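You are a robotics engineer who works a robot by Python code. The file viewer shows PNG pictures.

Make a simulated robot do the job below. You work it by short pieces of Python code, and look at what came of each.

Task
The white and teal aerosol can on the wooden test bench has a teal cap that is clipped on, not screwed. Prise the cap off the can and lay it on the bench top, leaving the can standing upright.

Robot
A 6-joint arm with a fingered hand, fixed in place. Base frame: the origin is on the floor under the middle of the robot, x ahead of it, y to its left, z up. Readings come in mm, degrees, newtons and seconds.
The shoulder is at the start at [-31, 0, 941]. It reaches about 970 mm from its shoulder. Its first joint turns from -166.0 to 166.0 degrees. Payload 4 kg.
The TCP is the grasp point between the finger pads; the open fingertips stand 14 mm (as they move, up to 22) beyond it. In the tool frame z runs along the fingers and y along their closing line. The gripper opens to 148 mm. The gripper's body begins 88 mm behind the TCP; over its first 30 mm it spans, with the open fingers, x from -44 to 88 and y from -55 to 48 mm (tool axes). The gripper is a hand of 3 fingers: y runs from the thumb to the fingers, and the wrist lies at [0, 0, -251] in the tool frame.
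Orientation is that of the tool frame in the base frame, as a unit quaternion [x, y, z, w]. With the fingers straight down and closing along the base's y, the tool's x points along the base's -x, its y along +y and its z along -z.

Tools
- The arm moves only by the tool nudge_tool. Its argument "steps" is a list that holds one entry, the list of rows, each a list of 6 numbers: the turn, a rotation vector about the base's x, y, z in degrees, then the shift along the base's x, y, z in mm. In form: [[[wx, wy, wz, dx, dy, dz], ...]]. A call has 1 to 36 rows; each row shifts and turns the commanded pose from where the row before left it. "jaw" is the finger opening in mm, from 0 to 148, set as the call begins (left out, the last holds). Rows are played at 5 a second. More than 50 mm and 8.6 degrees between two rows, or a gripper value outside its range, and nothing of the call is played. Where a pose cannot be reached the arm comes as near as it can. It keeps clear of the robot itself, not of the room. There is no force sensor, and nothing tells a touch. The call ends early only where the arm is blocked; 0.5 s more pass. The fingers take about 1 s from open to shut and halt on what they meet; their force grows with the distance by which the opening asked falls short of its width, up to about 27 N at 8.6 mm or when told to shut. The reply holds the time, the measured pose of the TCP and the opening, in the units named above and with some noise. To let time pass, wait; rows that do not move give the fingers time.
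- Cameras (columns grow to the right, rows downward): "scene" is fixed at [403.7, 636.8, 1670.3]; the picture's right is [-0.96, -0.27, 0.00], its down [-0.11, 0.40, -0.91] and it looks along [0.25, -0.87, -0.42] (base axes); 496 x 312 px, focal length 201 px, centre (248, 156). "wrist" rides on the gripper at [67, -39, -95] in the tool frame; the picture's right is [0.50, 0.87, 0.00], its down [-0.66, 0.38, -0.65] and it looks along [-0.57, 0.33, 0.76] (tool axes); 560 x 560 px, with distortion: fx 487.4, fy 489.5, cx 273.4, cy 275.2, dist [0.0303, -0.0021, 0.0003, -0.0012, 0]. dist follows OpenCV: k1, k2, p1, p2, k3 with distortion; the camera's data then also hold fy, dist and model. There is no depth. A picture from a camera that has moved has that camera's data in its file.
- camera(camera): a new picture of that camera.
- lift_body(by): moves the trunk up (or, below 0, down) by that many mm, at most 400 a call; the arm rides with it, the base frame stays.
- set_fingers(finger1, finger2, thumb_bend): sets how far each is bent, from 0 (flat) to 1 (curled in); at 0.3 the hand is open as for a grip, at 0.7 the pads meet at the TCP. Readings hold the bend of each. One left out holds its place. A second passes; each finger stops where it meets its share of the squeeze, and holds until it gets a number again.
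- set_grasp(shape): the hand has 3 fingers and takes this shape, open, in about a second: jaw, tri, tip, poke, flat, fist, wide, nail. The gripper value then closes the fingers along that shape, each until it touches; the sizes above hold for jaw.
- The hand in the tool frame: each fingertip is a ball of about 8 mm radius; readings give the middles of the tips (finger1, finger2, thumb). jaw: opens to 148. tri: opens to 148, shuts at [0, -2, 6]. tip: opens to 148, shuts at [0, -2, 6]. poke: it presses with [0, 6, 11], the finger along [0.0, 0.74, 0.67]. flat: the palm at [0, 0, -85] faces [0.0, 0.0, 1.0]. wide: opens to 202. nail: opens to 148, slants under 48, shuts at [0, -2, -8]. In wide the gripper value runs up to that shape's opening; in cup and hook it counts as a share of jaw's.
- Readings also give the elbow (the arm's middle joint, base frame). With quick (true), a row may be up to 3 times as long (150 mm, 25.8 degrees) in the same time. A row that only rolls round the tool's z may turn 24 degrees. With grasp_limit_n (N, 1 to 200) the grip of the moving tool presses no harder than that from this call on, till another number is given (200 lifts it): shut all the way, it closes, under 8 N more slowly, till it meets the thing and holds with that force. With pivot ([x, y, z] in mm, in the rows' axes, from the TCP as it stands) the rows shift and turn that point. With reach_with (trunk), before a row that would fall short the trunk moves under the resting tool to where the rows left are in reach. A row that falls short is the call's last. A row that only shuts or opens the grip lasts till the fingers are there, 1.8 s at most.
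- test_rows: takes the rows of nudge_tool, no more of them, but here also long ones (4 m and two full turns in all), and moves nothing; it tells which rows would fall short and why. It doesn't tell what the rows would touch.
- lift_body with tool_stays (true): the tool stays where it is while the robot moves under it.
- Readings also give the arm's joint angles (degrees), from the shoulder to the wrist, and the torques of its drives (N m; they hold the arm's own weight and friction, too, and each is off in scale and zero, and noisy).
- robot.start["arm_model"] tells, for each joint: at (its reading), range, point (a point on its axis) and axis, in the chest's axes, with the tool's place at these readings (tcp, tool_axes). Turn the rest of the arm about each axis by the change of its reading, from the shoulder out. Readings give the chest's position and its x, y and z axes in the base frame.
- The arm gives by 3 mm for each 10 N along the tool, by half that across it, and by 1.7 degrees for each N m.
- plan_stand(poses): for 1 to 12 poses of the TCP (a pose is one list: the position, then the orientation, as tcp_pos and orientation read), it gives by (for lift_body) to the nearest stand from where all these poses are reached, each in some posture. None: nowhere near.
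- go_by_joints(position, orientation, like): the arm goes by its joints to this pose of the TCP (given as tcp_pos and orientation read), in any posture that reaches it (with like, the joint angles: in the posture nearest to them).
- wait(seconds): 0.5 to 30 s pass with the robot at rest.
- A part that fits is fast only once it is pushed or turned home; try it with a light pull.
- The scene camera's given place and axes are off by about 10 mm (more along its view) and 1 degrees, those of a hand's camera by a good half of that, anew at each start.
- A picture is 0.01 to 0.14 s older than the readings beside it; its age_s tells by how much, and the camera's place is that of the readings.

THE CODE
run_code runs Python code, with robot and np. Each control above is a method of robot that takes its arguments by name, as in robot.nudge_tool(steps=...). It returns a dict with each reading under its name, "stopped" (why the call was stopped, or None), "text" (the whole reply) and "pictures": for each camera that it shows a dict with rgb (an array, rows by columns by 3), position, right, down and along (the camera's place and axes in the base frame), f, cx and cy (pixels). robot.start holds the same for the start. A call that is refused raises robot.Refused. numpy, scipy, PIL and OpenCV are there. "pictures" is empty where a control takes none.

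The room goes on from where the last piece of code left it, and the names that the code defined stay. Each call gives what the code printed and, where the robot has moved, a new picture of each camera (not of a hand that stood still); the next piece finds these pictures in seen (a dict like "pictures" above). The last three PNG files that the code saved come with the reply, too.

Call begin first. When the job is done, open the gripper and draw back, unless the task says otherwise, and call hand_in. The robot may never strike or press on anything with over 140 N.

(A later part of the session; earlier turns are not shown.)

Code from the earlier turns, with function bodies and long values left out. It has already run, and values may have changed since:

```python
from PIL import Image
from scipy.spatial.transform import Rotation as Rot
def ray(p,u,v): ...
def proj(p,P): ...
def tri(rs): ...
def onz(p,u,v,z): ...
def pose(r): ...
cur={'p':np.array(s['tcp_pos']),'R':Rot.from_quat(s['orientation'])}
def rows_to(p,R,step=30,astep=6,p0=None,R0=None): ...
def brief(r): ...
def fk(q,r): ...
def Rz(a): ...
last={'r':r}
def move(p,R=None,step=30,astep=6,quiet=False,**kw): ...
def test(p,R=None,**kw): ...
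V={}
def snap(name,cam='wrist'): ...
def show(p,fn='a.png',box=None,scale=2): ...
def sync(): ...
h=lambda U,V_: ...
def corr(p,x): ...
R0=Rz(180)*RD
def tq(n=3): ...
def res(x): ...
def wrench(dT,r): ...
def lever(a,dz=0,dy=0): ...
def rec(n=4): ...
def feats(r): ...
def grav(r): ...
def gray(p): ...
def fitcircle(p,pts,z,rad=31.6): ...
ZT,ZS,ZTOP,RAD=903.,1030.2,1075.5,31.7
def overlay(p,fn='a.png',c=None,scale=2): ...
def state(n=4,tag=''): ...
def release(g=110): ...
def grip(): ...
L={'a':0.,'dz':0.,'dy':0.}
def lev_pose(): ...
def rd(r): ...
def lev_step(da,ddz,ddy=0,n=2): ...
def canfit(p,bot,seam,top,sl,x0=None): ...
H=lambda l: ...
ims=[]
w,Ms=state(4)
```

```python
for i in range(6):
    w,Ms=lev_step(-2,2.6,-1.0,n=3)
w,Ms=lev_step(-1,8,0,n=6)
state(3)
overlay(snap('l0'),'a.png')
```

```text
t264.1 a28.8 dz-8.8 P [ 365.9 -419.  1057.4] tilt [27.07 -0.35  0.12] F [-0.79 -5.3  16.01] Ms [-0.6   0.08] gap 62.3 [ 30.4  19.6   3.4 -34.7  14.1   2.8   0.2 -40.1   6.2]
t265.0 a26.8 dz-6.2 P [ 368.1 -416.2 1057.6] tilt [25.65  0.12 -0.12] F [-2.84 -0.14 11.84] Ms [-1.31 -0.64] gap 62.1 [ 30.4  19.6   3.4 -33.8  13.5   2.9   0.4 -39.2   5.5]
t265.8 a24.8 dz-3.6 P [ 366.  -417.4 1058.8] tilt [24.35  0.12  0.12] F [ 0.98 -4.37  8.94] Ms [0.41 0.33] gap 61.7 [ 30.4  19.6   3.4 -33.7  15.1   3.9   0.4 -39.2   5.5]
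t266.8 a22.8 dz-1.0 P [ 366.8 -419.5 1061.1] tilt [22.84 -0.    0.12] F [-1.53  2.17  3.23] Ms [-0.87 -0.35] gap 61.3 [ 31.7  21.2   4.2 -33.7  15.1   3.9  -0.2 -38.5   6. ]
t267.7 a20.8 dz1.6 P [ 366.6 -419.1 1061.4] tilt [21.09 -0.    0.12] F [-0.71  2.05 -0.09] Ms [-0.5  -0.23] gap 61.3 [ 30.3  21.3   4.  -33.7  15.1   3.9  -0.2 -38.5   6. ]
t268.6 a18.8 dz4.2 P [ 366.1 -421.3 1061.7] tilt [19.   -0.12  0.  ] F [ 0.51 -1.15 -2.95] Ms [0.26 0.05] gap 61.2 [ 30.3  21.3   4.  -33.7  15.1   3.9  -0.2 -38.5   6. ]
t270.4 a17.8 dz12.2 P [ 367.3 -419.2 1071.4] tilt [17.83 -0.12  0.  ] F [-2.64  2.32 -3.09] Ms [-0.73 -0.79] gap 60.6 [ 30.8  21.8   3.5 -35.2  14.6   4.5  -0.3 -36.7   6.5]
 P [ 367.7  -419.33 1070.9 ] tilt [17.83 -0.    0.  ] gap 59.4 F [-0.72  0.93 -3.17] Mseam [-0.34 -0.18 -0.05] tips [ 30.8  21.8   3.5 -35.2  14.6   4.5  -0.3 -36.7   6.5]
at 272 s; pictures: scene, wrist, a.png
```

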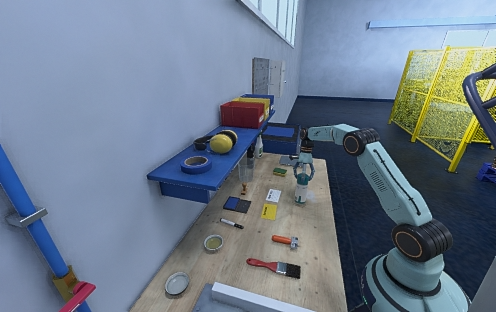

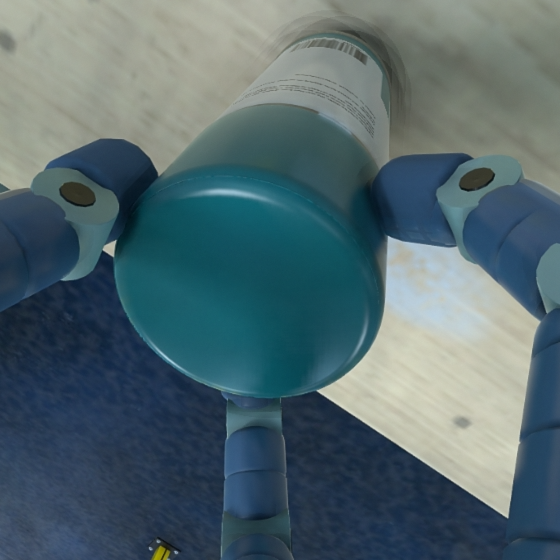

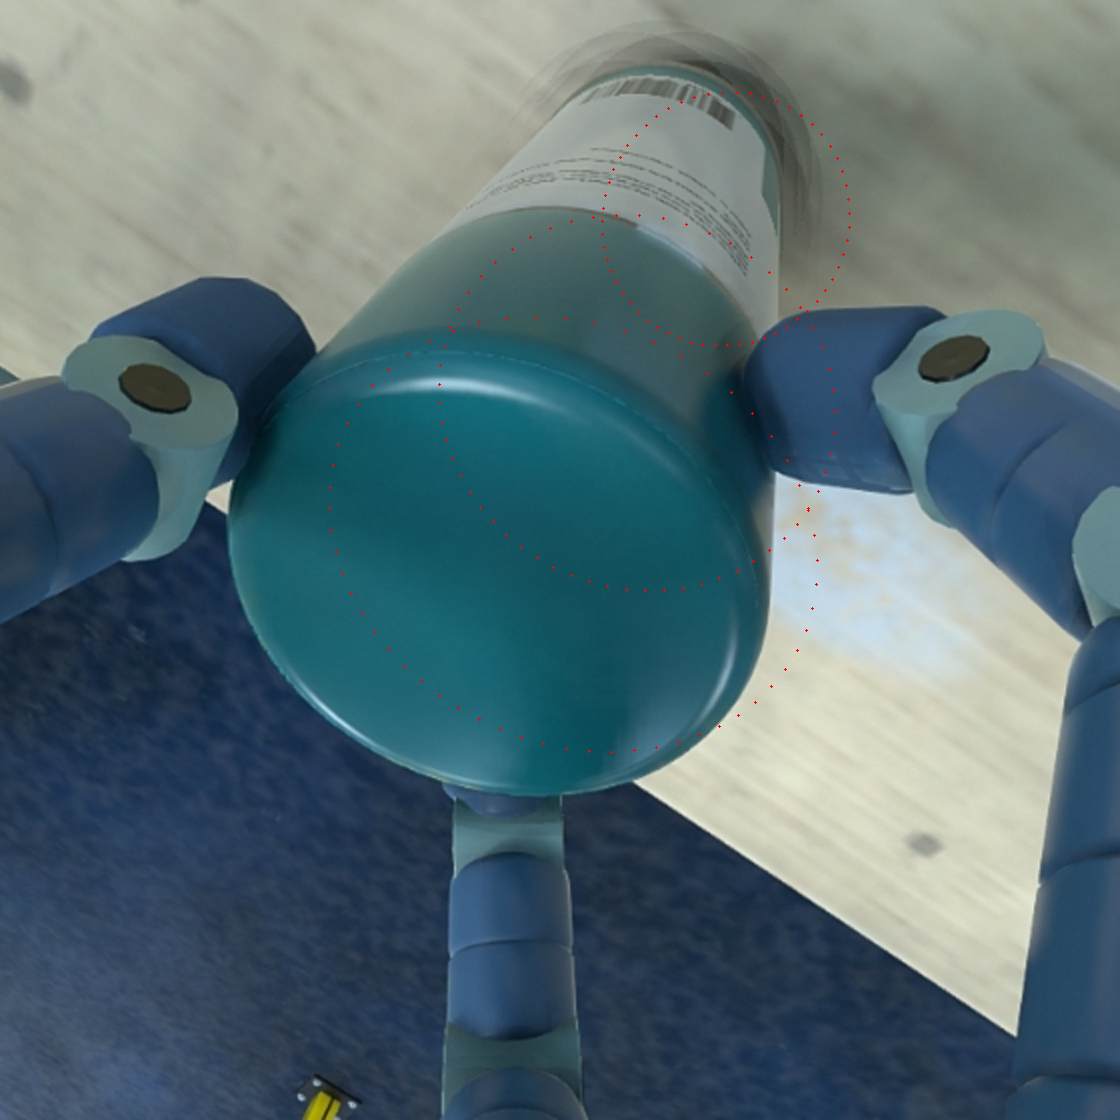

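```python
xf=canfit(V['l0'],H([(660,63),(590,85),(740,95)]),H([(545,209),(450,226),(650,236),(735,305)]),H([(535,796),(400,764),(690,750),(290,675),(765,620)]),H([(440,232),(345,328),(778,280),(773,510),(540,130),(779,220)]))
def set_can(xf,target,lift=4):
    # rigid move of the hand that brings the can upright over target
    Rc=Rot.from_rotvec(np.radians([xf[3],xf[4],0])); Pm,Rm=pose(last['r'])
    Pn=np.r_[target,ZT+lift]+Rc.inv().apply(Pm-xf[:3])
    return cur['p']+(Pn-Pm), Rc.inv()*cur['R']
CAN0=np.array([367.1,-427.9])
P,R=set_can(xf,CAN0,5);print(P-cur['p'])
move(P,R,step=1.5,astep=0.7,quiet=True);state(2)
CAN=CAN0.copy()
for i in range(6):
    move(cur['p']-[0,0,1.5],step=0.75,quiet=True); w,Ms=state(2)
    if w[2]>0: break
overlay(snap('l1'),'a.png')
```

```text
base [ 364.14 -407.18  916.2 ] tilt [4.34 0.6 ] rms 0.3212600745282214
[ 1.34 -8.98 -7.7 ]
 P [ 367.9 -429.7 1062.2] tilt [13.67 -0.69  0.11] gap 59.4 F [-0.93  1.47 -3.17] Mseam [-0.42 -0.27 -0.05] tips [ 30.3  21.4   3.6 -34.3  14.5   4.7  -0.7 -37.9   5.7]
off by 4.658126181960791
 P [ 370.2  -429.1  1059.75] tilt [13.67 -0.69  0.11] gap 59.4 F [ 0.12 -0.11 -3.24] Mseam [ 0.01  0.05 -0.01] tips [ 30.3  21.4   3.6 -34.7  14.9   5.   -0.7 -37.9   5.7]
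 P [ 368.1  -429.65 1058.8 ] tilt [13.67 -0.69  0.11] gap 59.4 F [-0.38  0.44 -3.23] Mseam [-0.11 -0.11 -0.03] tips [ 30.3  21.4   3.6 -34.7  14.9   5.   -0.7 -37.9   5.7]
 P [ 369.5 -430.  1057.6] tilt [13.67 -0.69  0.17] gap 59.4 F [ 0.47 -0.7  -2.48] Mseam [0.19 0.11 0.04] tips [ 30.3  21.4   3.6 -34.7  14.9   5.   -0.7 -37.9   5.7]
 P [ 369.7 -429.7 1056.8] tilt [13.67 -0.57  0.11] gap 59.4 F [ 0.54 -0.16 -0.31] Mseam [ 0.03  0.12 -0.02] tips [ 30.3  21.4   3.6 -34.1  14.6   3.6  -0.7 -37.9   5.7]
 P [ 369.75 -429.7  1056.5 ] tilt [13.67 -0.57  0.11] gap 59.6 F [0.31 0.52 2.51] Mseam [-0.21 -0.07 -0.05] tips [ 30.3  21.4   3.6 -34.1  14.6   3.6  -0.7 -37.9   5.7]
at 283 s; pictures: scene, wrist, a.png
```

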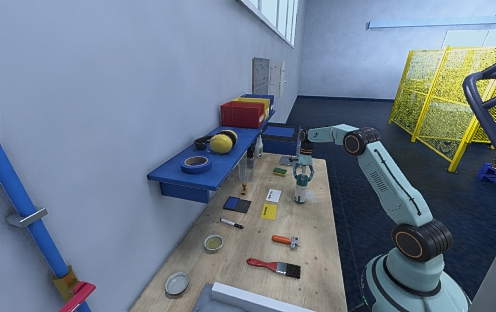

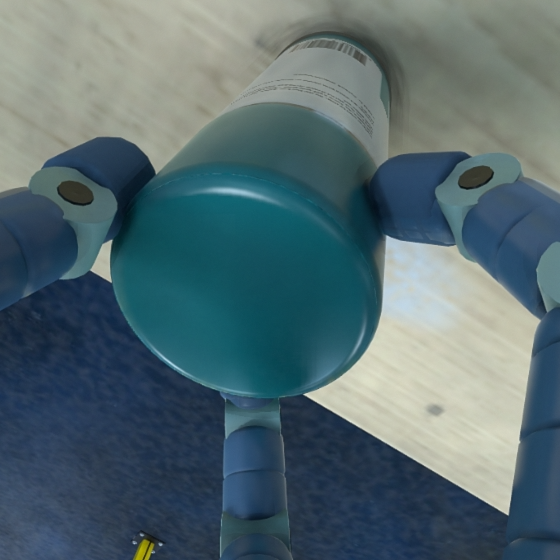

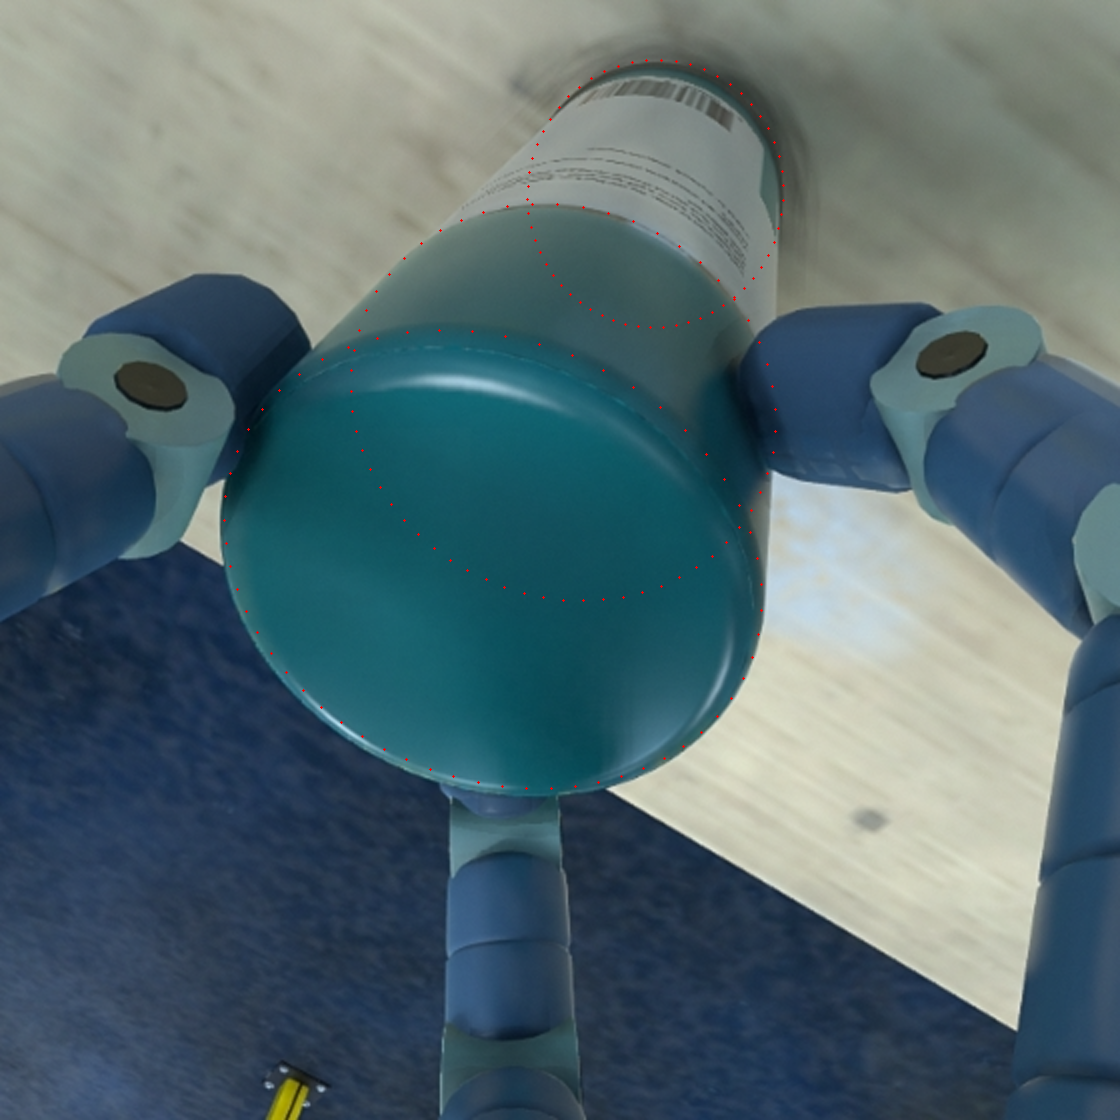

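```python
release(120)
overlay(snap('l2'),'a.png')
move(cur['p']+[0,0,60],step=10,quiet=True)
move([340,-400,1190],R0,step=15,astep=3,quiet=True)
for b in (0.3,0.2,0.1,0.0,0.15,0.45,0.6,0.65):
    r=robot.set_fingers(finger1=b,finger2=b,thumb_bend=b);print(b,r['bend'],r['fingertips'],r['finger_gap'],r['time'])
robot.set_fingers(finger1=0.3,finger2=0.3,thumb_bend=0.3)
ims=[]
for b in (0.7,0.75,0.8,0.9,1.0):
    r=robot.set_fingers(finger2=b);print(b,r['bend'],r['fingertips'],r['finger_gap'])
robot.set_fingers(finger2=0.3)
for b in (0.7,0.8,0.9,1.0):
    r=robot.set_fingers(thumb_bend=b);print(b,r['bend'],r['fingertips'],r['finger_gap'])
    ims.append(snap('t')['rgb'])
Image.fromarray(np.vstack([np.hstack(ims[:2]),np.hstack(ims[2:])])).save('b.png')
r=robot.set_fingers(thumb_bend=0.3);print(r['text'])
```

```text
0.3 [0.3, 0.3, 0.31] [[71.0, 41.0, 6.2], [-70.1, 41.0, 6.0], [0.0, -81.3, 6.2]] 126.4 297.3
0.2 [0.2, 0.2, 0.13] [[80.9, 46.3, 0.1], [-81.0, 47.6, 0.2], [0.0, -94.0, 0.0]] 147.3 298.1
0.1 [0.1, 0.1, 0.07] [[89.6, 52.1, -7.5], [-90.2, 51.8, -7.6], [0.2, -103.9, -7.9]] 164.9 299.0
0.0 [0.0, 0.0, 0.0] [[98.6, 56.6, -14.1], [-97.2, 56.3, -12.9], [-0.5, -111.2, -13.7]] 178.8 300.0
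0.15 [0.15, 0.13, 0.06] [[85.9, 49.5, -2.9], [-88.2, 51.8, -3.8], [0.3, -99.1, -4.1]] 156.3 301.0
0.45 [0.39, 0.39, 0.32] [[56.4, 32.9, 9.3], [-56.7, 33.3, 8.1], [-0.9, -76.9, 7.2]] 107.7 302.3
0.6 [0.59, 0.6, 0.6] [[24.6, 13.8, 6.1], [-24.1, 13.5, 6.7], [-0.4, -28.7, 7.0]] 32.9 303.2
0.65 [0.65, 0.65, 0.65] [[15.0, 8.8, 6.1], [-15.0, 9.2, 5.8], [0.5, -16.7, 6.2]] 15.1 304.1
0.7 [0.3, 0.62, 0.32] [[70.7, 40.7, 5.7], [-18.6, 11.2, 9.5], [0.7, -82.8, 6.4]] 126.6
0.75 [0.3, 0.75, 0.31] [[70.7, 40.7, 5.7], [-0.3, -0.3, -0.2], [0.7, -86.2, 4.9]] 130.3
0.8 [0.3, 0.8, 0.31] [[70.7, 40.7, 5.7], [7.6, -4.0, -7.9], [0.7, -86.2, 4.9]] 130.4
0.9 [0.3, 0.9, 0.31] [[70.7, 40.7, 5.7], [14.8, -8.6, -27.3], [0.7, -86.2, 4.9]] 130.6
1.0 [0.3, 1.0, 0.3] [[70.7, 40.7, 5.7], [17.9, -9.4, -45.0], [0.2, -83.3, 6.4]] 128.4
0.7 [0.3, 0.38, 0.7] [[70.7, 40.7, 5.7], [-58.3, 34.3, 7.6], [0.5, -8.8, 5.7]] 71.4
0.8 [0.3, 0.3, 0.8] [[70.7, 40.7, 5.7], [-70.8, 41.2, 6.2], [0.0, 9.5, -5.4]] 64.1
0.9 [0.3, 0.3, 0.95] [[70.7, 40.7, 5.7], [-70.8, 41.2, 6.2], [-0.1, 20.9, -21.9]] 64.3
1.0 [0.3, 0.3, 1.0] [[70.7, 40.7, 5.7], [-70.8, 41.2, 6.2], [0.1, 27.6, -39.6]] 70.8
time: 318.1
tcp_pos: [340.8, -399.2, 1186.1]
orientation: [1.0, 0.0, -0.001, -0.001]
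finger_gap: 92.5
shape: fingers
bend: [0.3, 0.3, 0.59]
fingertips: [[70.7, 40.7, 5.7], [-70.8, 41.2, 6.2], [-0.3, -39.2, 10.9]]
joint angles: [51.0, 20.7, 0.0, 76.8, 5.0, 78.6, 38.1]
joint torques: [1.57, -16.99, 0.03, -7.52, 0.05, 0.04, -0.02]
elbow: [126.2, -132.9, 1465.7]
trunk travel left (down, up): [-293.0, 24.0]
chest position: [-47.2, 0.1, 1149.3]
chest axes: [[0.9939, 0.0, -0.1103], [0.0, 1.0, 0.0], [0.1103, 0.0, 0.9939]]
at 318 s; pictures: scene, wrist, a.png, b.png
```

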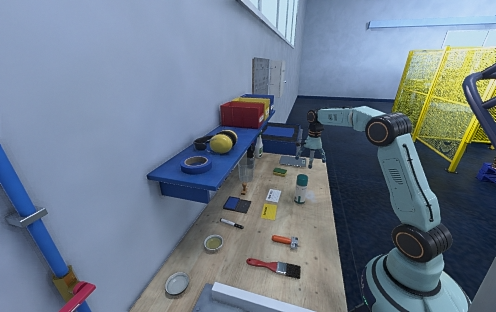

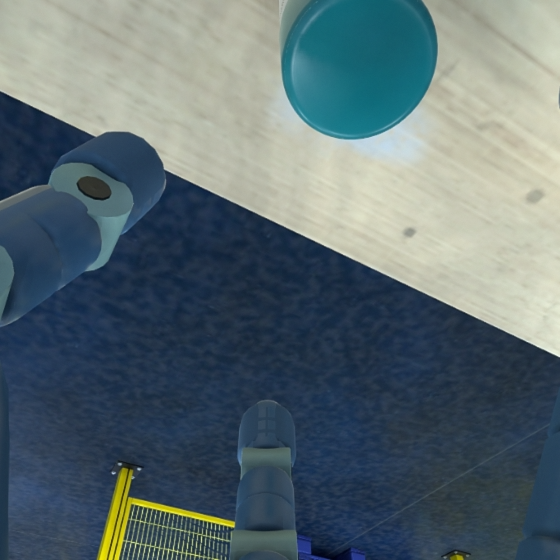

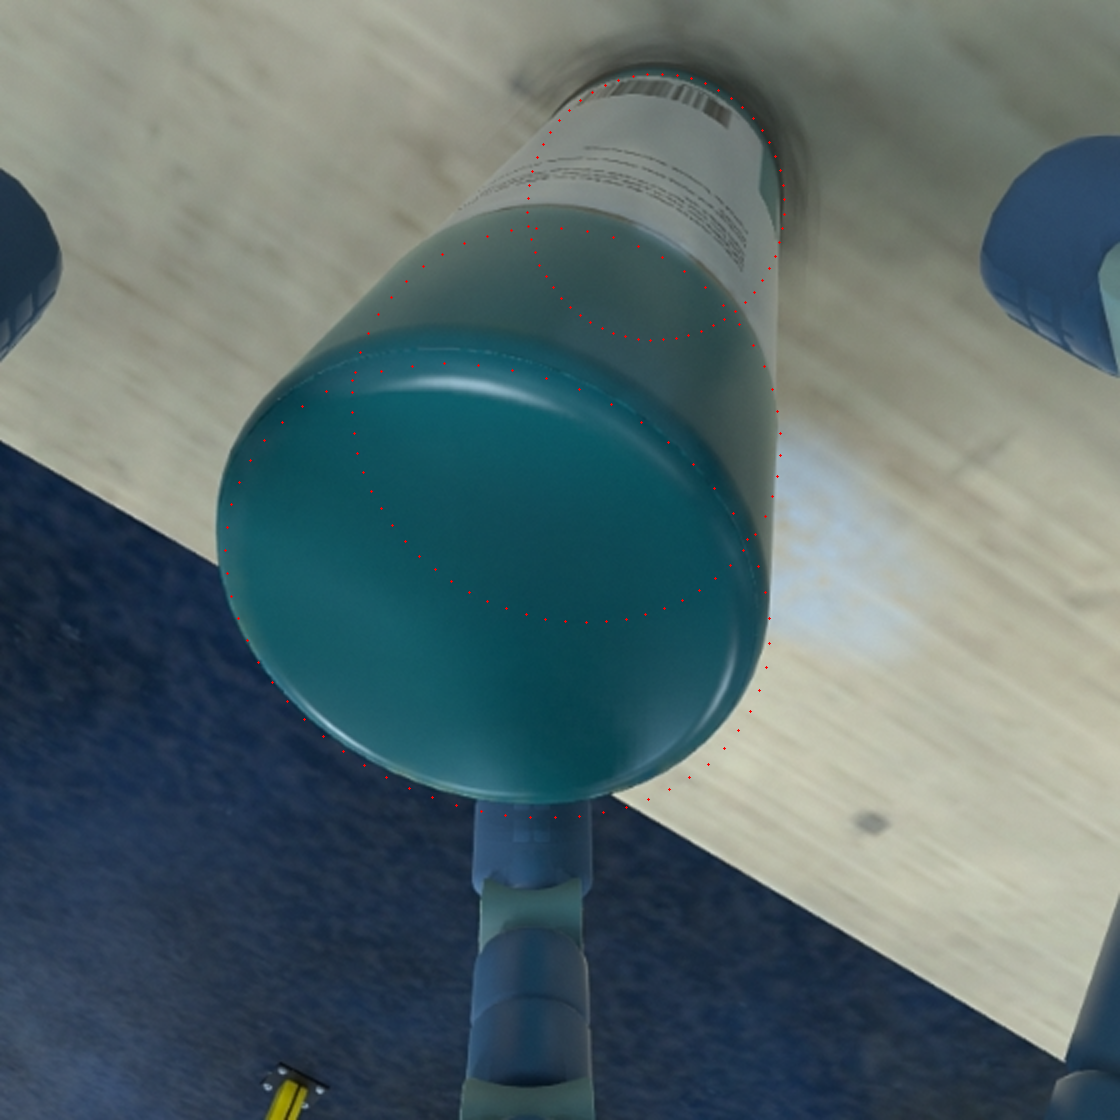

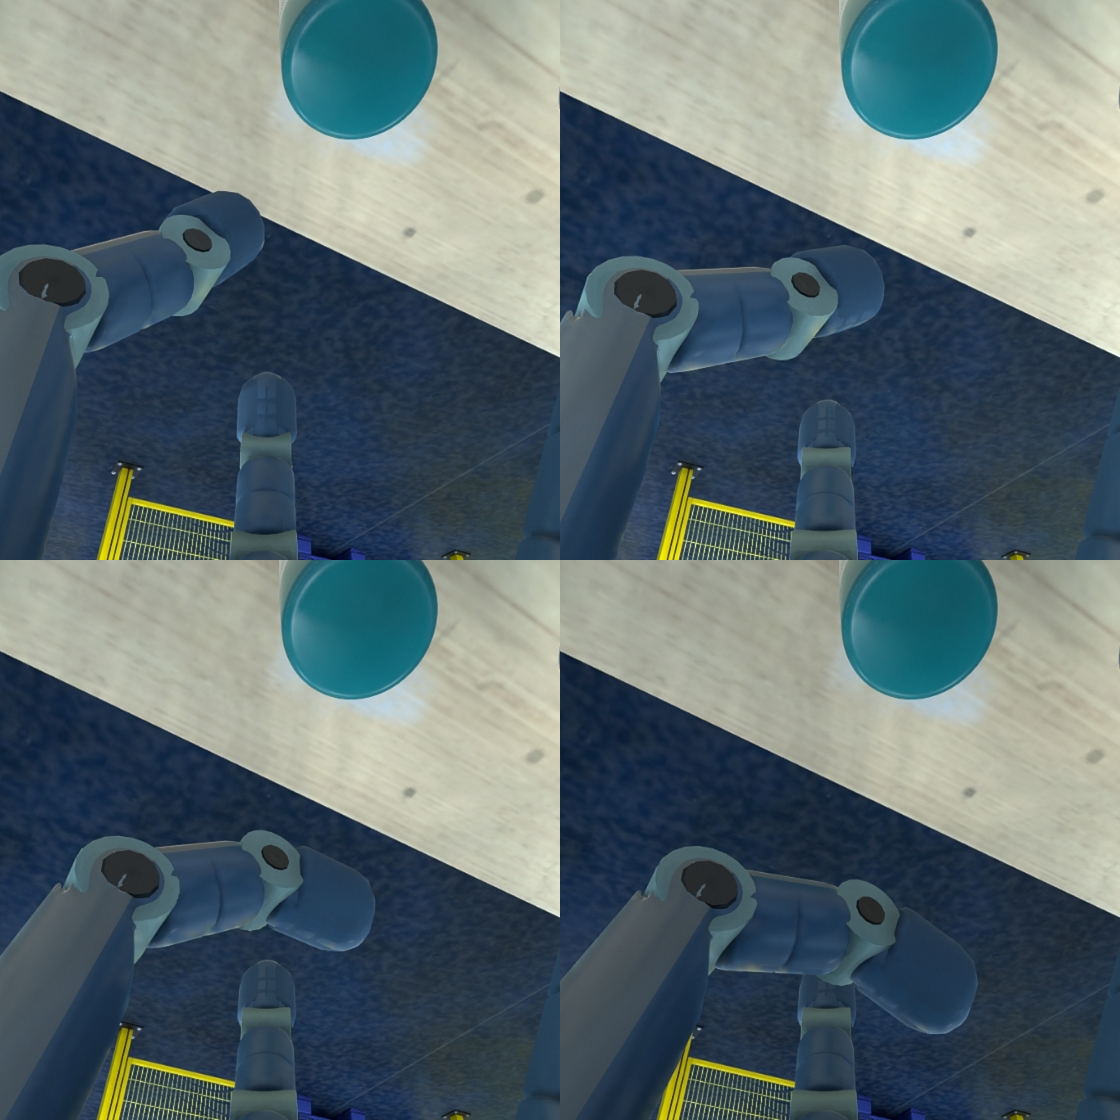

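```python
r=robot.wait(seconds=1)
r=robot.set_grasp(shape='jaw'); robot.nudge_tool(steps=[[[0]*6]*4],jaw=125)
xf=canfit(V['l2'],H([(660,64),(590,83),(740,93)]),H([(535,206),(450,220),(650,233),(735,298)]),H([(530,803),(400,773),(680,760),(280,685),(762,630)]),H([(430,236),(320,350),(778,300),(773,500),(520,148),(780,220)]))
CAN=xf[:2]+np.radians([xf[4],-xf[3]])*130;print(CAN)
def Rx(a): return Rot.from_euler('x',a,degrees=True)
phi=18
def goto(P,R,**kw):
    # go there, then correct the measured offset once
    move(P,R,quiet=True,**kw)
    Pm=np.mean([robot.wait(seconds=0.5)['tcp_pos'] for i in range(2)],0)
    cur['p']=0.5*(cur['p']+Pm); move(P,R,quiet=True,**kw)
O=np.r_[CAN+[0,8.3],1032.]
R1=Rx(-phi)*R0
P1=O-R1.apply([0,0,6])
print(P1)
sync()
move(P1-R1.apply([0,0,100]),R1,step=15,astep=3,quiet=True)
sync()
goto(P1,R1,step=6)
state()
bend=lambda r_: float(0.3+(82-r_)/185)
r=robot.set_fingers(finger1=bend(50),finger2=bend(50),thumb_bend=bend(40));r=robot.wait(seconds=0.5);print(r['fingertips'],r['bend'])
overlay(snap('m0'),'a.png')
```

```text
base [ 368.76 -426.35  902.49] tilt [-0.12  0.08] rms 0.3531487495594489
[ 368.95 -426.09]
[ 368.95 -415.93 1037.71]
 P [ 368.12 -415.9  1038.5 ] tilt [-17.83  -0.12  -0.12] gap 123.6 F [ 0.46 -0.3  -0.19] Mseam [ 0.09  0.11 -0.03] tips [ 60.9  34.4   6.  -61.2  35.    5.5   0.3 -71.3   6. ]
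[[44.2, 25.3, 6.0], [-44.3, 26.3, 5.6], [0.5, -41.0, 5.6]] [0.47, 0.47, 0.52]
at 333 s; pictures: scene, wrist, a.png
```

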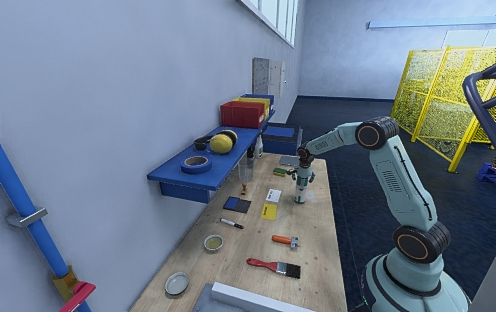

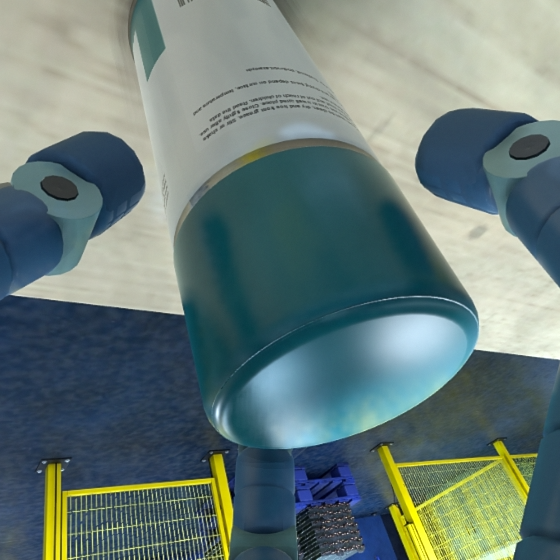

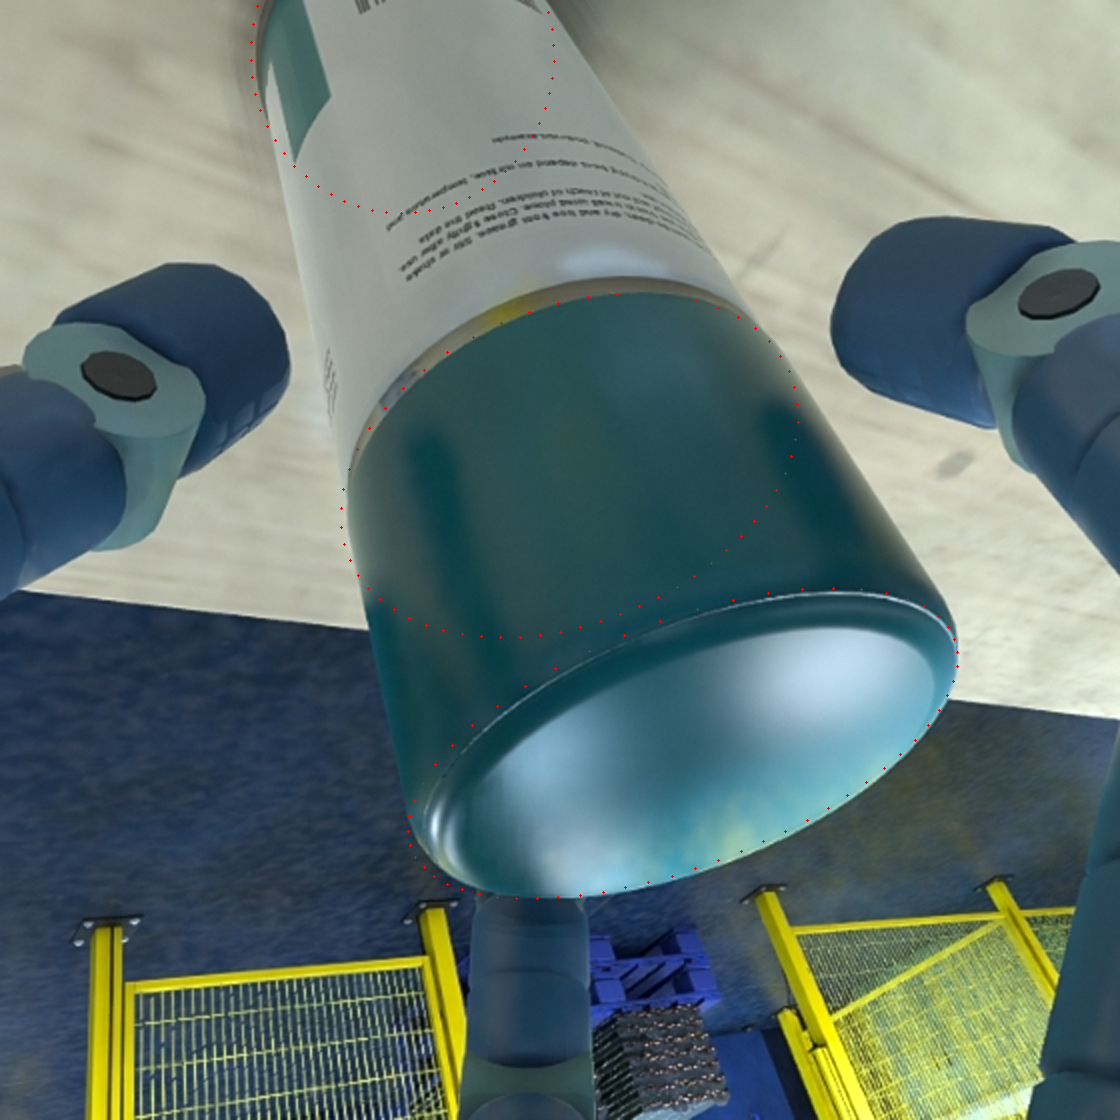

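```python
def tipsw(r):
    P,R=pose(r);T=P+R.apply(r['fingertips']); return np.c_[T[:,:2]-CAN,T[:,2],np.linalg.norm(T[:,:2]-CAN,axis=1)]
def fing(a,b,t):
    kw={k:bend(v) for k,v in (('finger1',a),('finger2',b),('thumb_bend',t)) if v is not None}
    r=robot.set_fingers(**kw);r=robot.wait(seconds=0.5);last['r']=r
    print((a,b,t),'r',np.linalg.norm(np.array(r['fingertips'])[:,:2],axis=1),r['bend'],tipsw(r).round(1).tolist());return r
fing(44,44,33.5)
fing(41,41,30.5);state(2)
overlay(snap('m1'),'a.png')
fing(36,36,25.5);state(3)
overlay(snap('m2'),'b.png')
```

```text
(44, 44, 33.5) r [45.2  44.99 32.8 ] [0.5, 0.5, 0.56] [[38.3, -13.2, 1039.7, 40.5], [-39.8, -12.9, 1040.2, 41.8], [-0.9, 39.5, 1022.6, 39.6]]
(41, 41, 30.5) r [41.71 41.37 32.51] [0.52, 0.52, 0.56] [[34.4, -11.9, 1039.5, 36.4], [-38.3, -12.0, 1039.4, 40.1], [-1.4, 38.1, 1023.3, 38.1]]
 P [ 366.75 -417.1  1038.9 ] tilt [-17.95  -0.12  -0.12] gap 49.1 F [ 1.03 -1.75  1.84] Mseam [ 0.03  0.17 -0.05] tips [ 36.6  20.    5.9 -36.1  20.2   5.9   0.7 -32.5   5.9]
(36, 36, 25.5) r [41.92 42.46 28.9 ] [0.51, 0.51, 0.6] [[33.4, -13.6, 1039.7, 36.1], [-39.0, -12.1, 1039.8, 40.8], [-1.9, 34.7, 1022.7, 34.8]]
 P [ 366.83 -416.4  1038.8 ] tilt [-18.19   0.23   0.  ] gap 48.0 F [ 0.89 -0.33  2.67] Mseam [ 0.38  0.09 -0.01] tips [ 35.5  22.3   6.3 -36.9  21.    5.9   0.1 -28.9   7.5]
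at 340 s; pictures: scene, wrist, a.png, b.png
```

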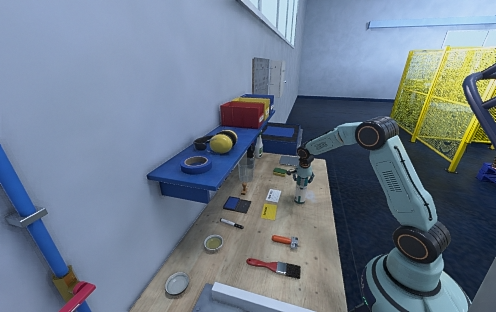

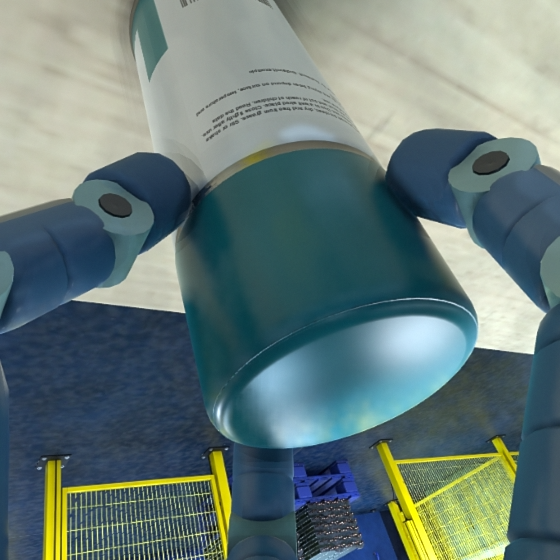

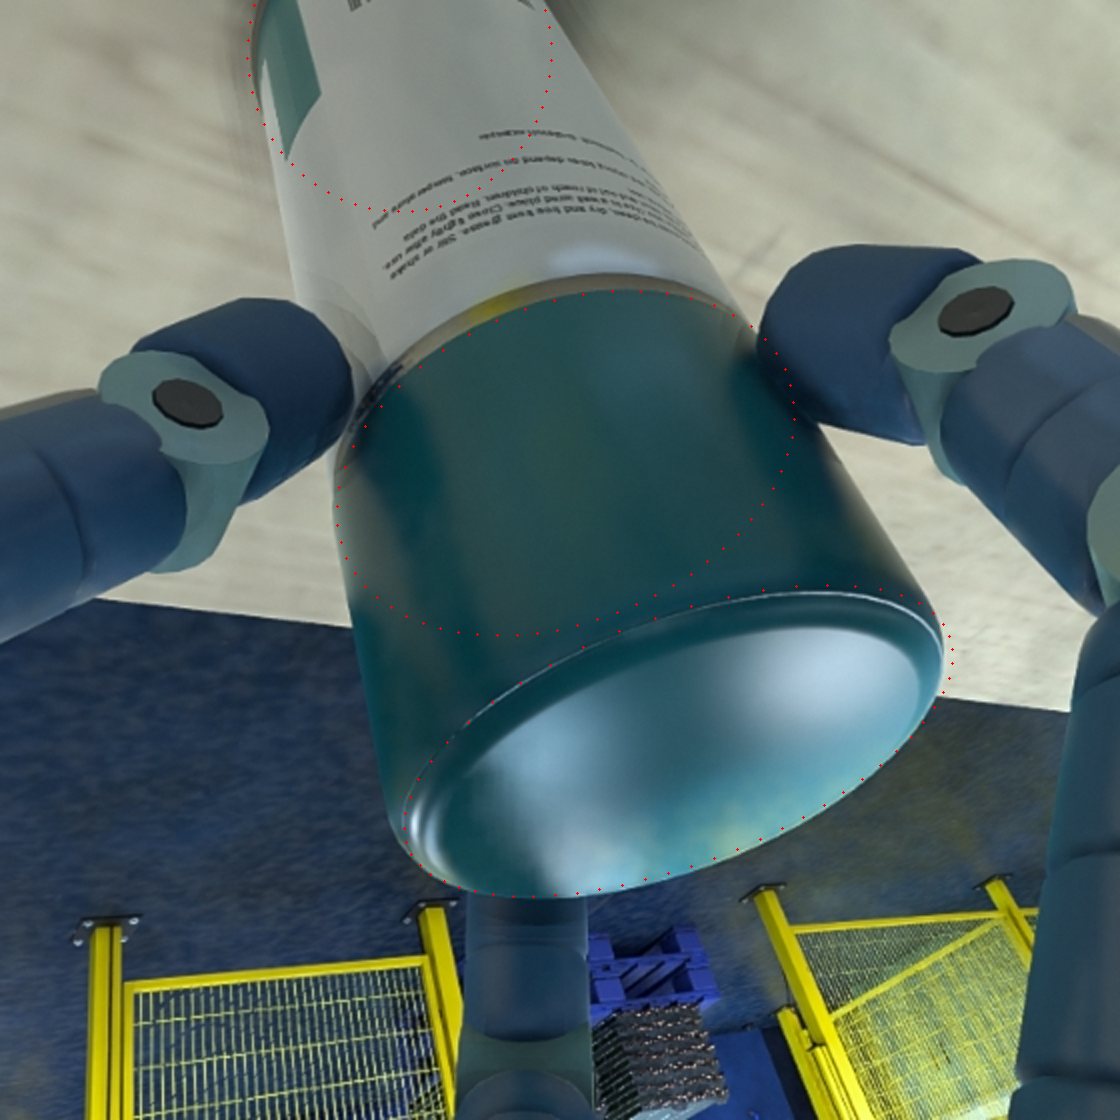

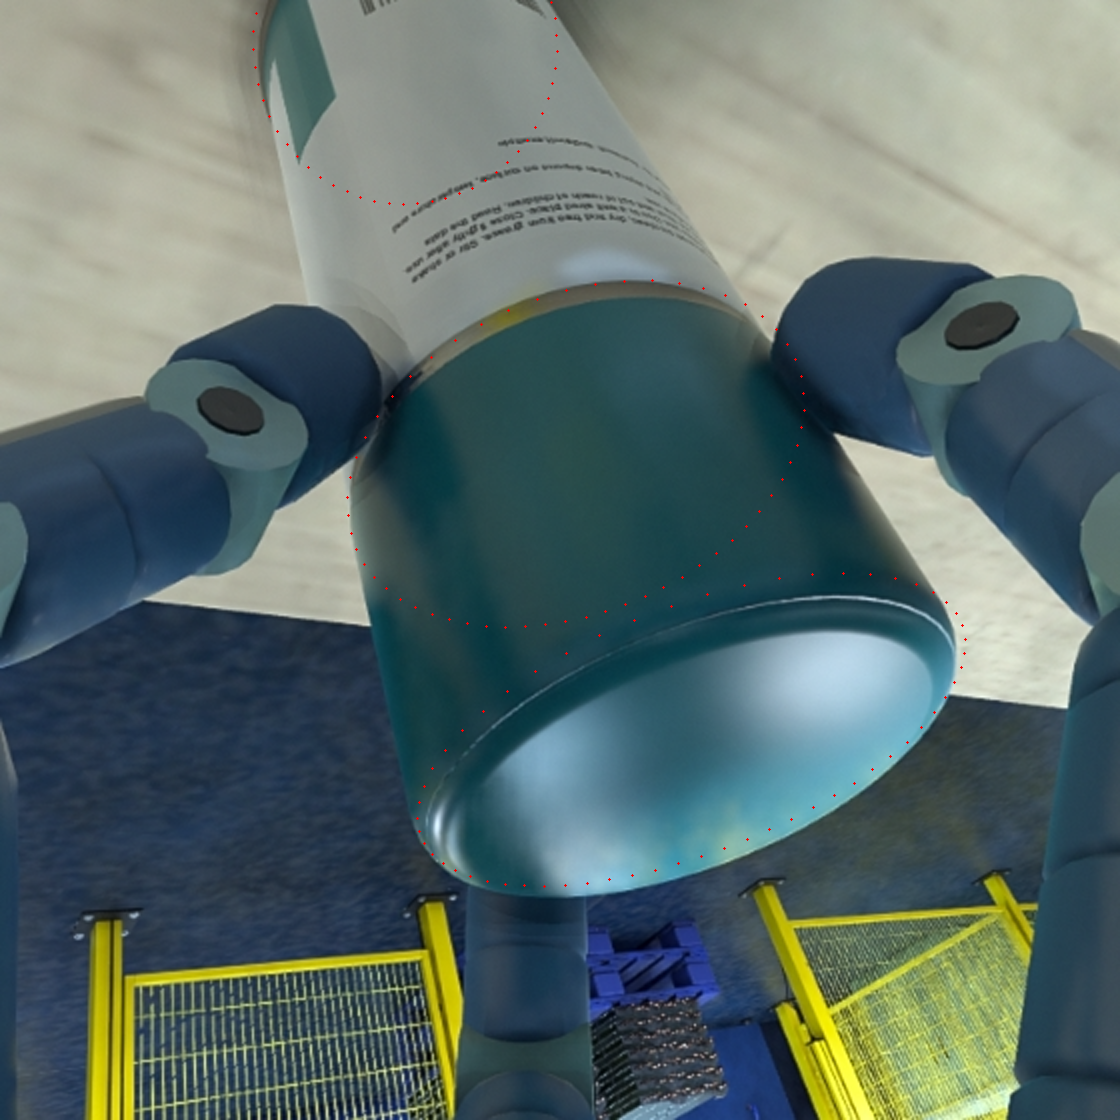

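```python
PG=cur['p'].copy(); RG=cur['R']; PIV=PG+RG.apply([0,0,6])
L={'a':0.,'dz':0.,'dy':0.}
def lev_pose():
    Rr=Rx(L['a']); return PIV+Rr.apply(PG-PIV)+[0,L['dy'],L['dz']],Rr*RG
def lev_step(da,ddz,ddy=0,n=2):
    L['a']+=da;L['dz']+=ddz;L['dy']+=ddy
    P,R=lev_pose()
    rows=rows_to(P,R,step=100,astep=100); row=[v/n for v in rows[0]]
    r=robot.nudge_tool(steps=[[row]*n])
    cur['p'],cur['R']=P,R
    if r['stopped'] or 'out of reach' in r['text']: print(r['text']); raise RuntimeError('stop')
    r=robot.wait(seconds=0.5);last['r']=r
    w,Ms,Pm,Rm=rd(r)
    lag=(R*Rm.inv()).as_rotvec(degrees=True)
    print('a%.1f dz%.1f'%(L['a'],L['dz']),'lag',lag,'F',w[:3],'Ms',Ms[:2],'r',np.linalg.norm(np.array(r['fingertips'])[:,:2],axis=1),tipsw(r)[:,:3].round(1).tolist())
    return w,Ms
def montage(ims,fn='b.png',n=3):
    ims=list(ims)
    while len(ims)%n: ims.append(ims[-1]*0)
    Image.fromarray(np.vstack([np.hstack(ims[i:i+n]) for i in range(0,len(ims),n)])).save(fn)
w,Ms=lev_step(0,-1.5)
ims=[]
for i in range(6):
    w,Ms=lev_step(-1.5,float(np.clip((w[2]-(6+1.2*i))*0.3,-1.2,1.2)),-0.3)
    p=snap('n%d'%i);ims.append(p['rgb'][:480,60:500])
    if np.linalg.norm(last['r']['fingertips'][2][:2])<26.7: print('thumb moved in');break
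montage(ims);overlay(p,'a.png')
```

```text
a0.0 dz-1.5 lag [ 0.3  -0.23  0.04] F [ 1.16 -1.47  4.65] Ms [0.46 0.14] r [42.93 42.46 28.9 ] [[34.7, -14.1, 1038.9], [-38.0, -11.3, 1039.0], [-1.0, 35.6, 1021.7]]
a-1.5 dz-1.9 lag [-0.27 -0.3   0.28] F [ 1.34 -0.35  6.45] Ms [0.45 0.3 ] r [42.93 42.46 28.9 ] [[34.7, -14.2, 1039.7], [-37.9, -11.1, 1039.8], [-0.8, 35.3, 1021.7]]
a-3.0 dz-2.1 lag [-0.27 -0.15 -0.2 ] F [ 1.93 -0.26  4.75] Ms [0.39 0.52] r [42.47 43.18 28.9 ] [[35.4, -14.2, 1039.9], [-38.2, -12.5, 1038.9], [-0.4, 34.0, 1021.1]]
a-4.5 dz-3.2 lag [-0.49 -0.13 -0.09] F [1.53 0.13 6.75] Ms [0.7  0.36] r [42.47 42.48 28.9 ] [[34.2, -13.2, 1039.4], [-37.9, -12.4, 1038.8], [-1.5, 34.7, 1019.5]]
a-6.0 dz-4.1 lag [-0.35 -0.14 -0.09] F [1.83 0.47 7.74] Ms [0.66 0.37] r [42.77 42.48 28.9 ] [[34.1, -14.4, 1039.9], [-37.5, -12.9, 1037.9], [-1.1, 33.7, 1017.2]]
a-7.5 dz-5.0 lag [-0.68 -0.05 -0.22] F [2.55 1.11 8.19] Ms [0.7  0.24] r [42.77 42.48 28.9 ] [[33.8, -14.4, 1039.9], [-37.9, -13.1, 1037.8], [-1.6, 33.1, 1016.3]]
a-9.0 dz-6.1 lag [-0.76 -0.   -0.  ] F [0.34 0.78 8.67] Ms [0.83 0.18] r [42.77 42.48 28.9 ] [[34.5, -13.8, 1040.9], [-37.1, -12.2, 1038.6], [-0.6, 33.3, 1016.0]]
at 348 s; pictures: scene, wrist, b.png, a.png
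```

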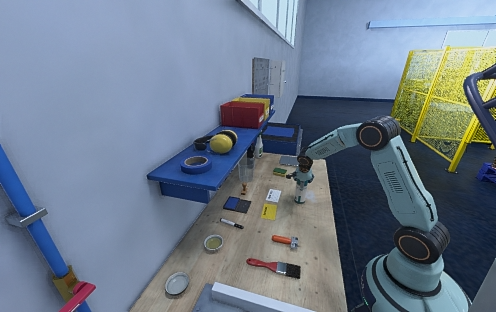

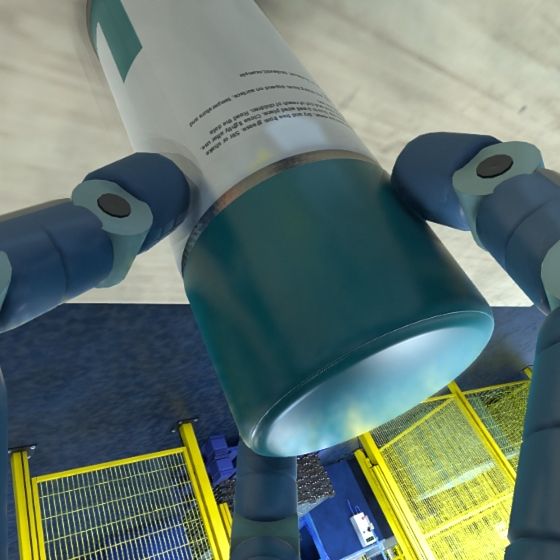

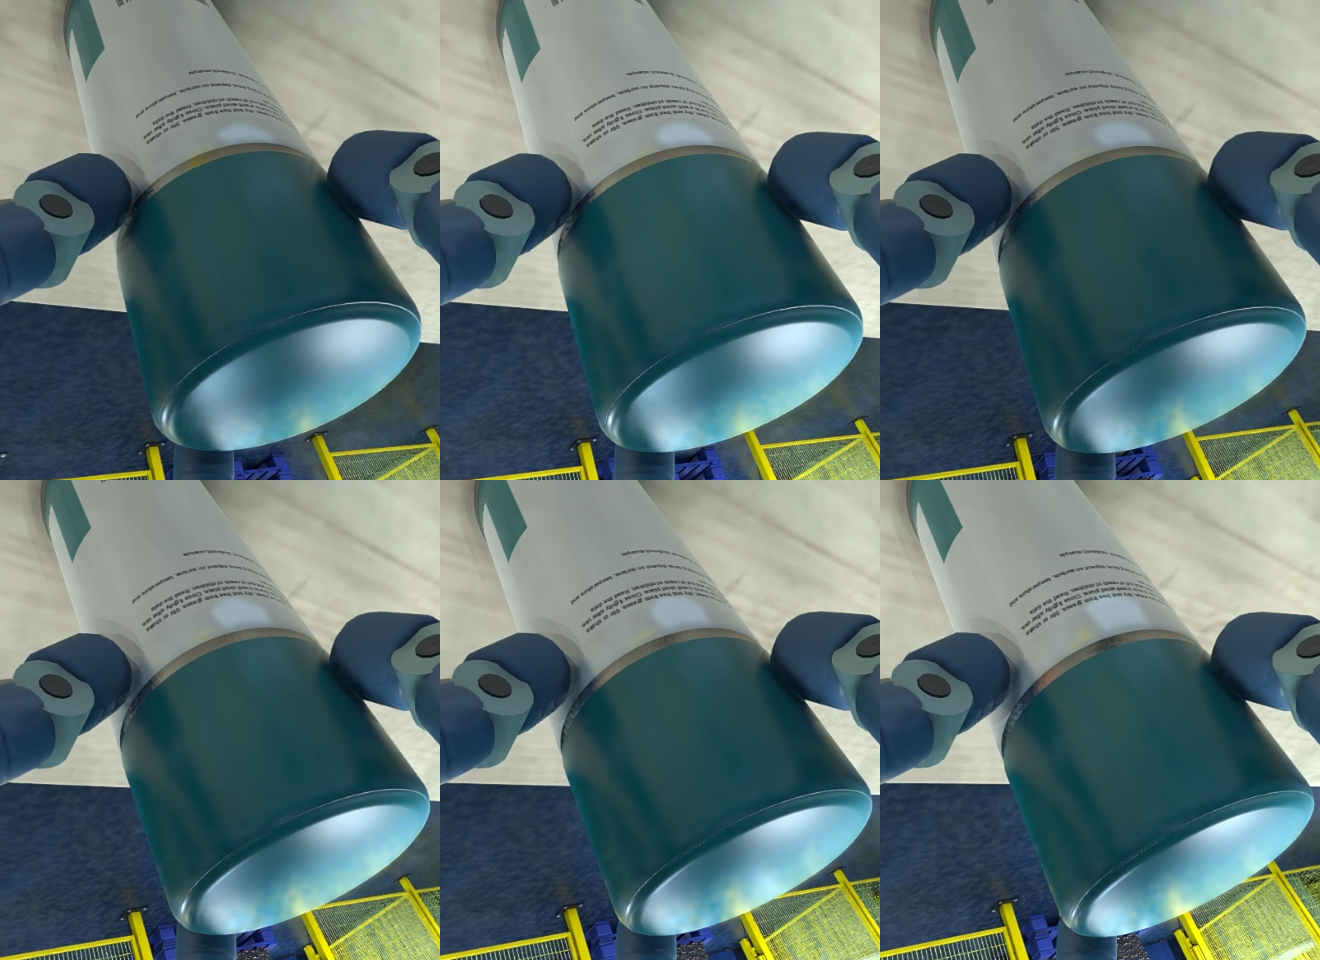

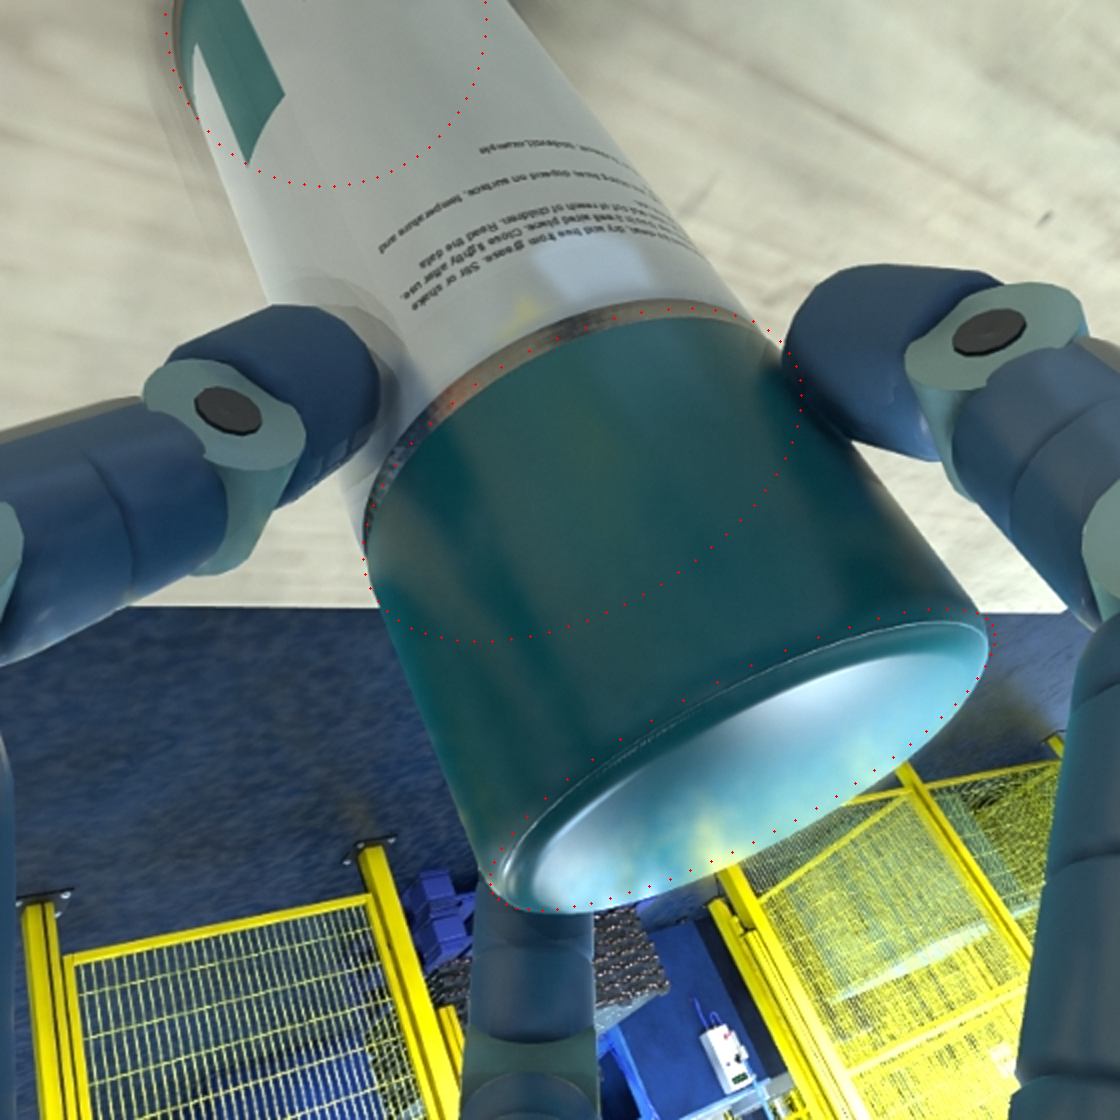

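```python
fing(30,30,20);w,Ms=state(3)
ims=[snap('o')['rgb'][:480,60:500]]
for i in range(5):
    w,Ms=lev_step(-1.5,float(np.clip((w[2]-11)*0.25,-0.8,1.2)),0.2)
    p=snap('o%d'%i);ims.append(p['rgb'][:480,60:500])
montage(ims);overlay(p,'a.png');state()
```

```text
(30, 30, 20) r [37.   36.16 21.8 ] [0.54, 0.54, 0.62] [[33.1, -7.5, 1032.3, 33.9], [-34.2, -6.8, 1032.6, 34.9], [-0.8, 25.7, 1017.4, 25.8]]
 P [ 368.   -417.37 1031.77] tilt [-27.11   0.    -0.12] gap 17.2 F [ 0.26  0.65 -0.23] Mseam [-0.12  0.11 -0.08] tips [ 21.8   3.4   4.4 -20.    2.9   6.4   0.3 -21.4   6. ]
a-10.5 dz-6.9 lag [-0.01 -0.   -0.  ] F [ 0.86 -0.08 -0.54] Ms [0.09 0.24] r [20.66 18.72 21.4 ] [[20.8, 5.0, 1028.0], [-18.4, 3.7, 1026.5], [0.5, 24.3, 1015.3]]
a-12.0 dz-7.7 lag [ 0.02  0.08 -0.14] F [ 0.58  0.55 -0.85] Ms [-0.07  0.15] r [20.66 18.72 21.4 ] [[20.4, 5.0, 1028.3], [-18.8, 3.5, 1026.8], [0.0, 23.9, 1015.1]]
a-13.5 dz-8.5 lag [ 0.19 -0.14 -0.08] F [-0.12  1.2  -0.81] Ms [-0.3   0.12] r [20.66 18.72 21.4 ] [[19.9, 6.0, 1027.2], [-19.3, 4.5, 1025.9], [-0.5, 24.5, 1013.6]]
a-15.0 dz-9.3 lag [-0.01 -0.25 -0.04] F [ 1.5  -0.38 -0.97] Ms [0.06 0.32] r [20.66 18.72 21.4 ] [[19.5, 7.3, 1025.9], [-19.7, 5.8, 1024.8], [-0.8, 25.6, 1011.9]]
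a-16.5 dz-10.1 lag [ 0.16 -0.   -0.  ] F [ 0.94  0.49 -0.13] Ms [0.08 0.27] r [20.66 18.72 21.4 ] [[18.8, 5.8, 1025.0], [-20.4, 4.3, 1023.8], [-1.5, 23.7, 1010.4]]
 P [ 367.1 -416.6 1027.5] tilt [-34.66   0.     0.  ] gap 16.1 F [ 1.4  -0.33 -0.78] Mseam [ 0.22  0.34 -0.22] tips [ 20.6   1.6   4.1 -18.6   2.1   6.    0.3 -21.4   6. ]
at 360 s; pictures: scene, wrist, b.png, a.png
```

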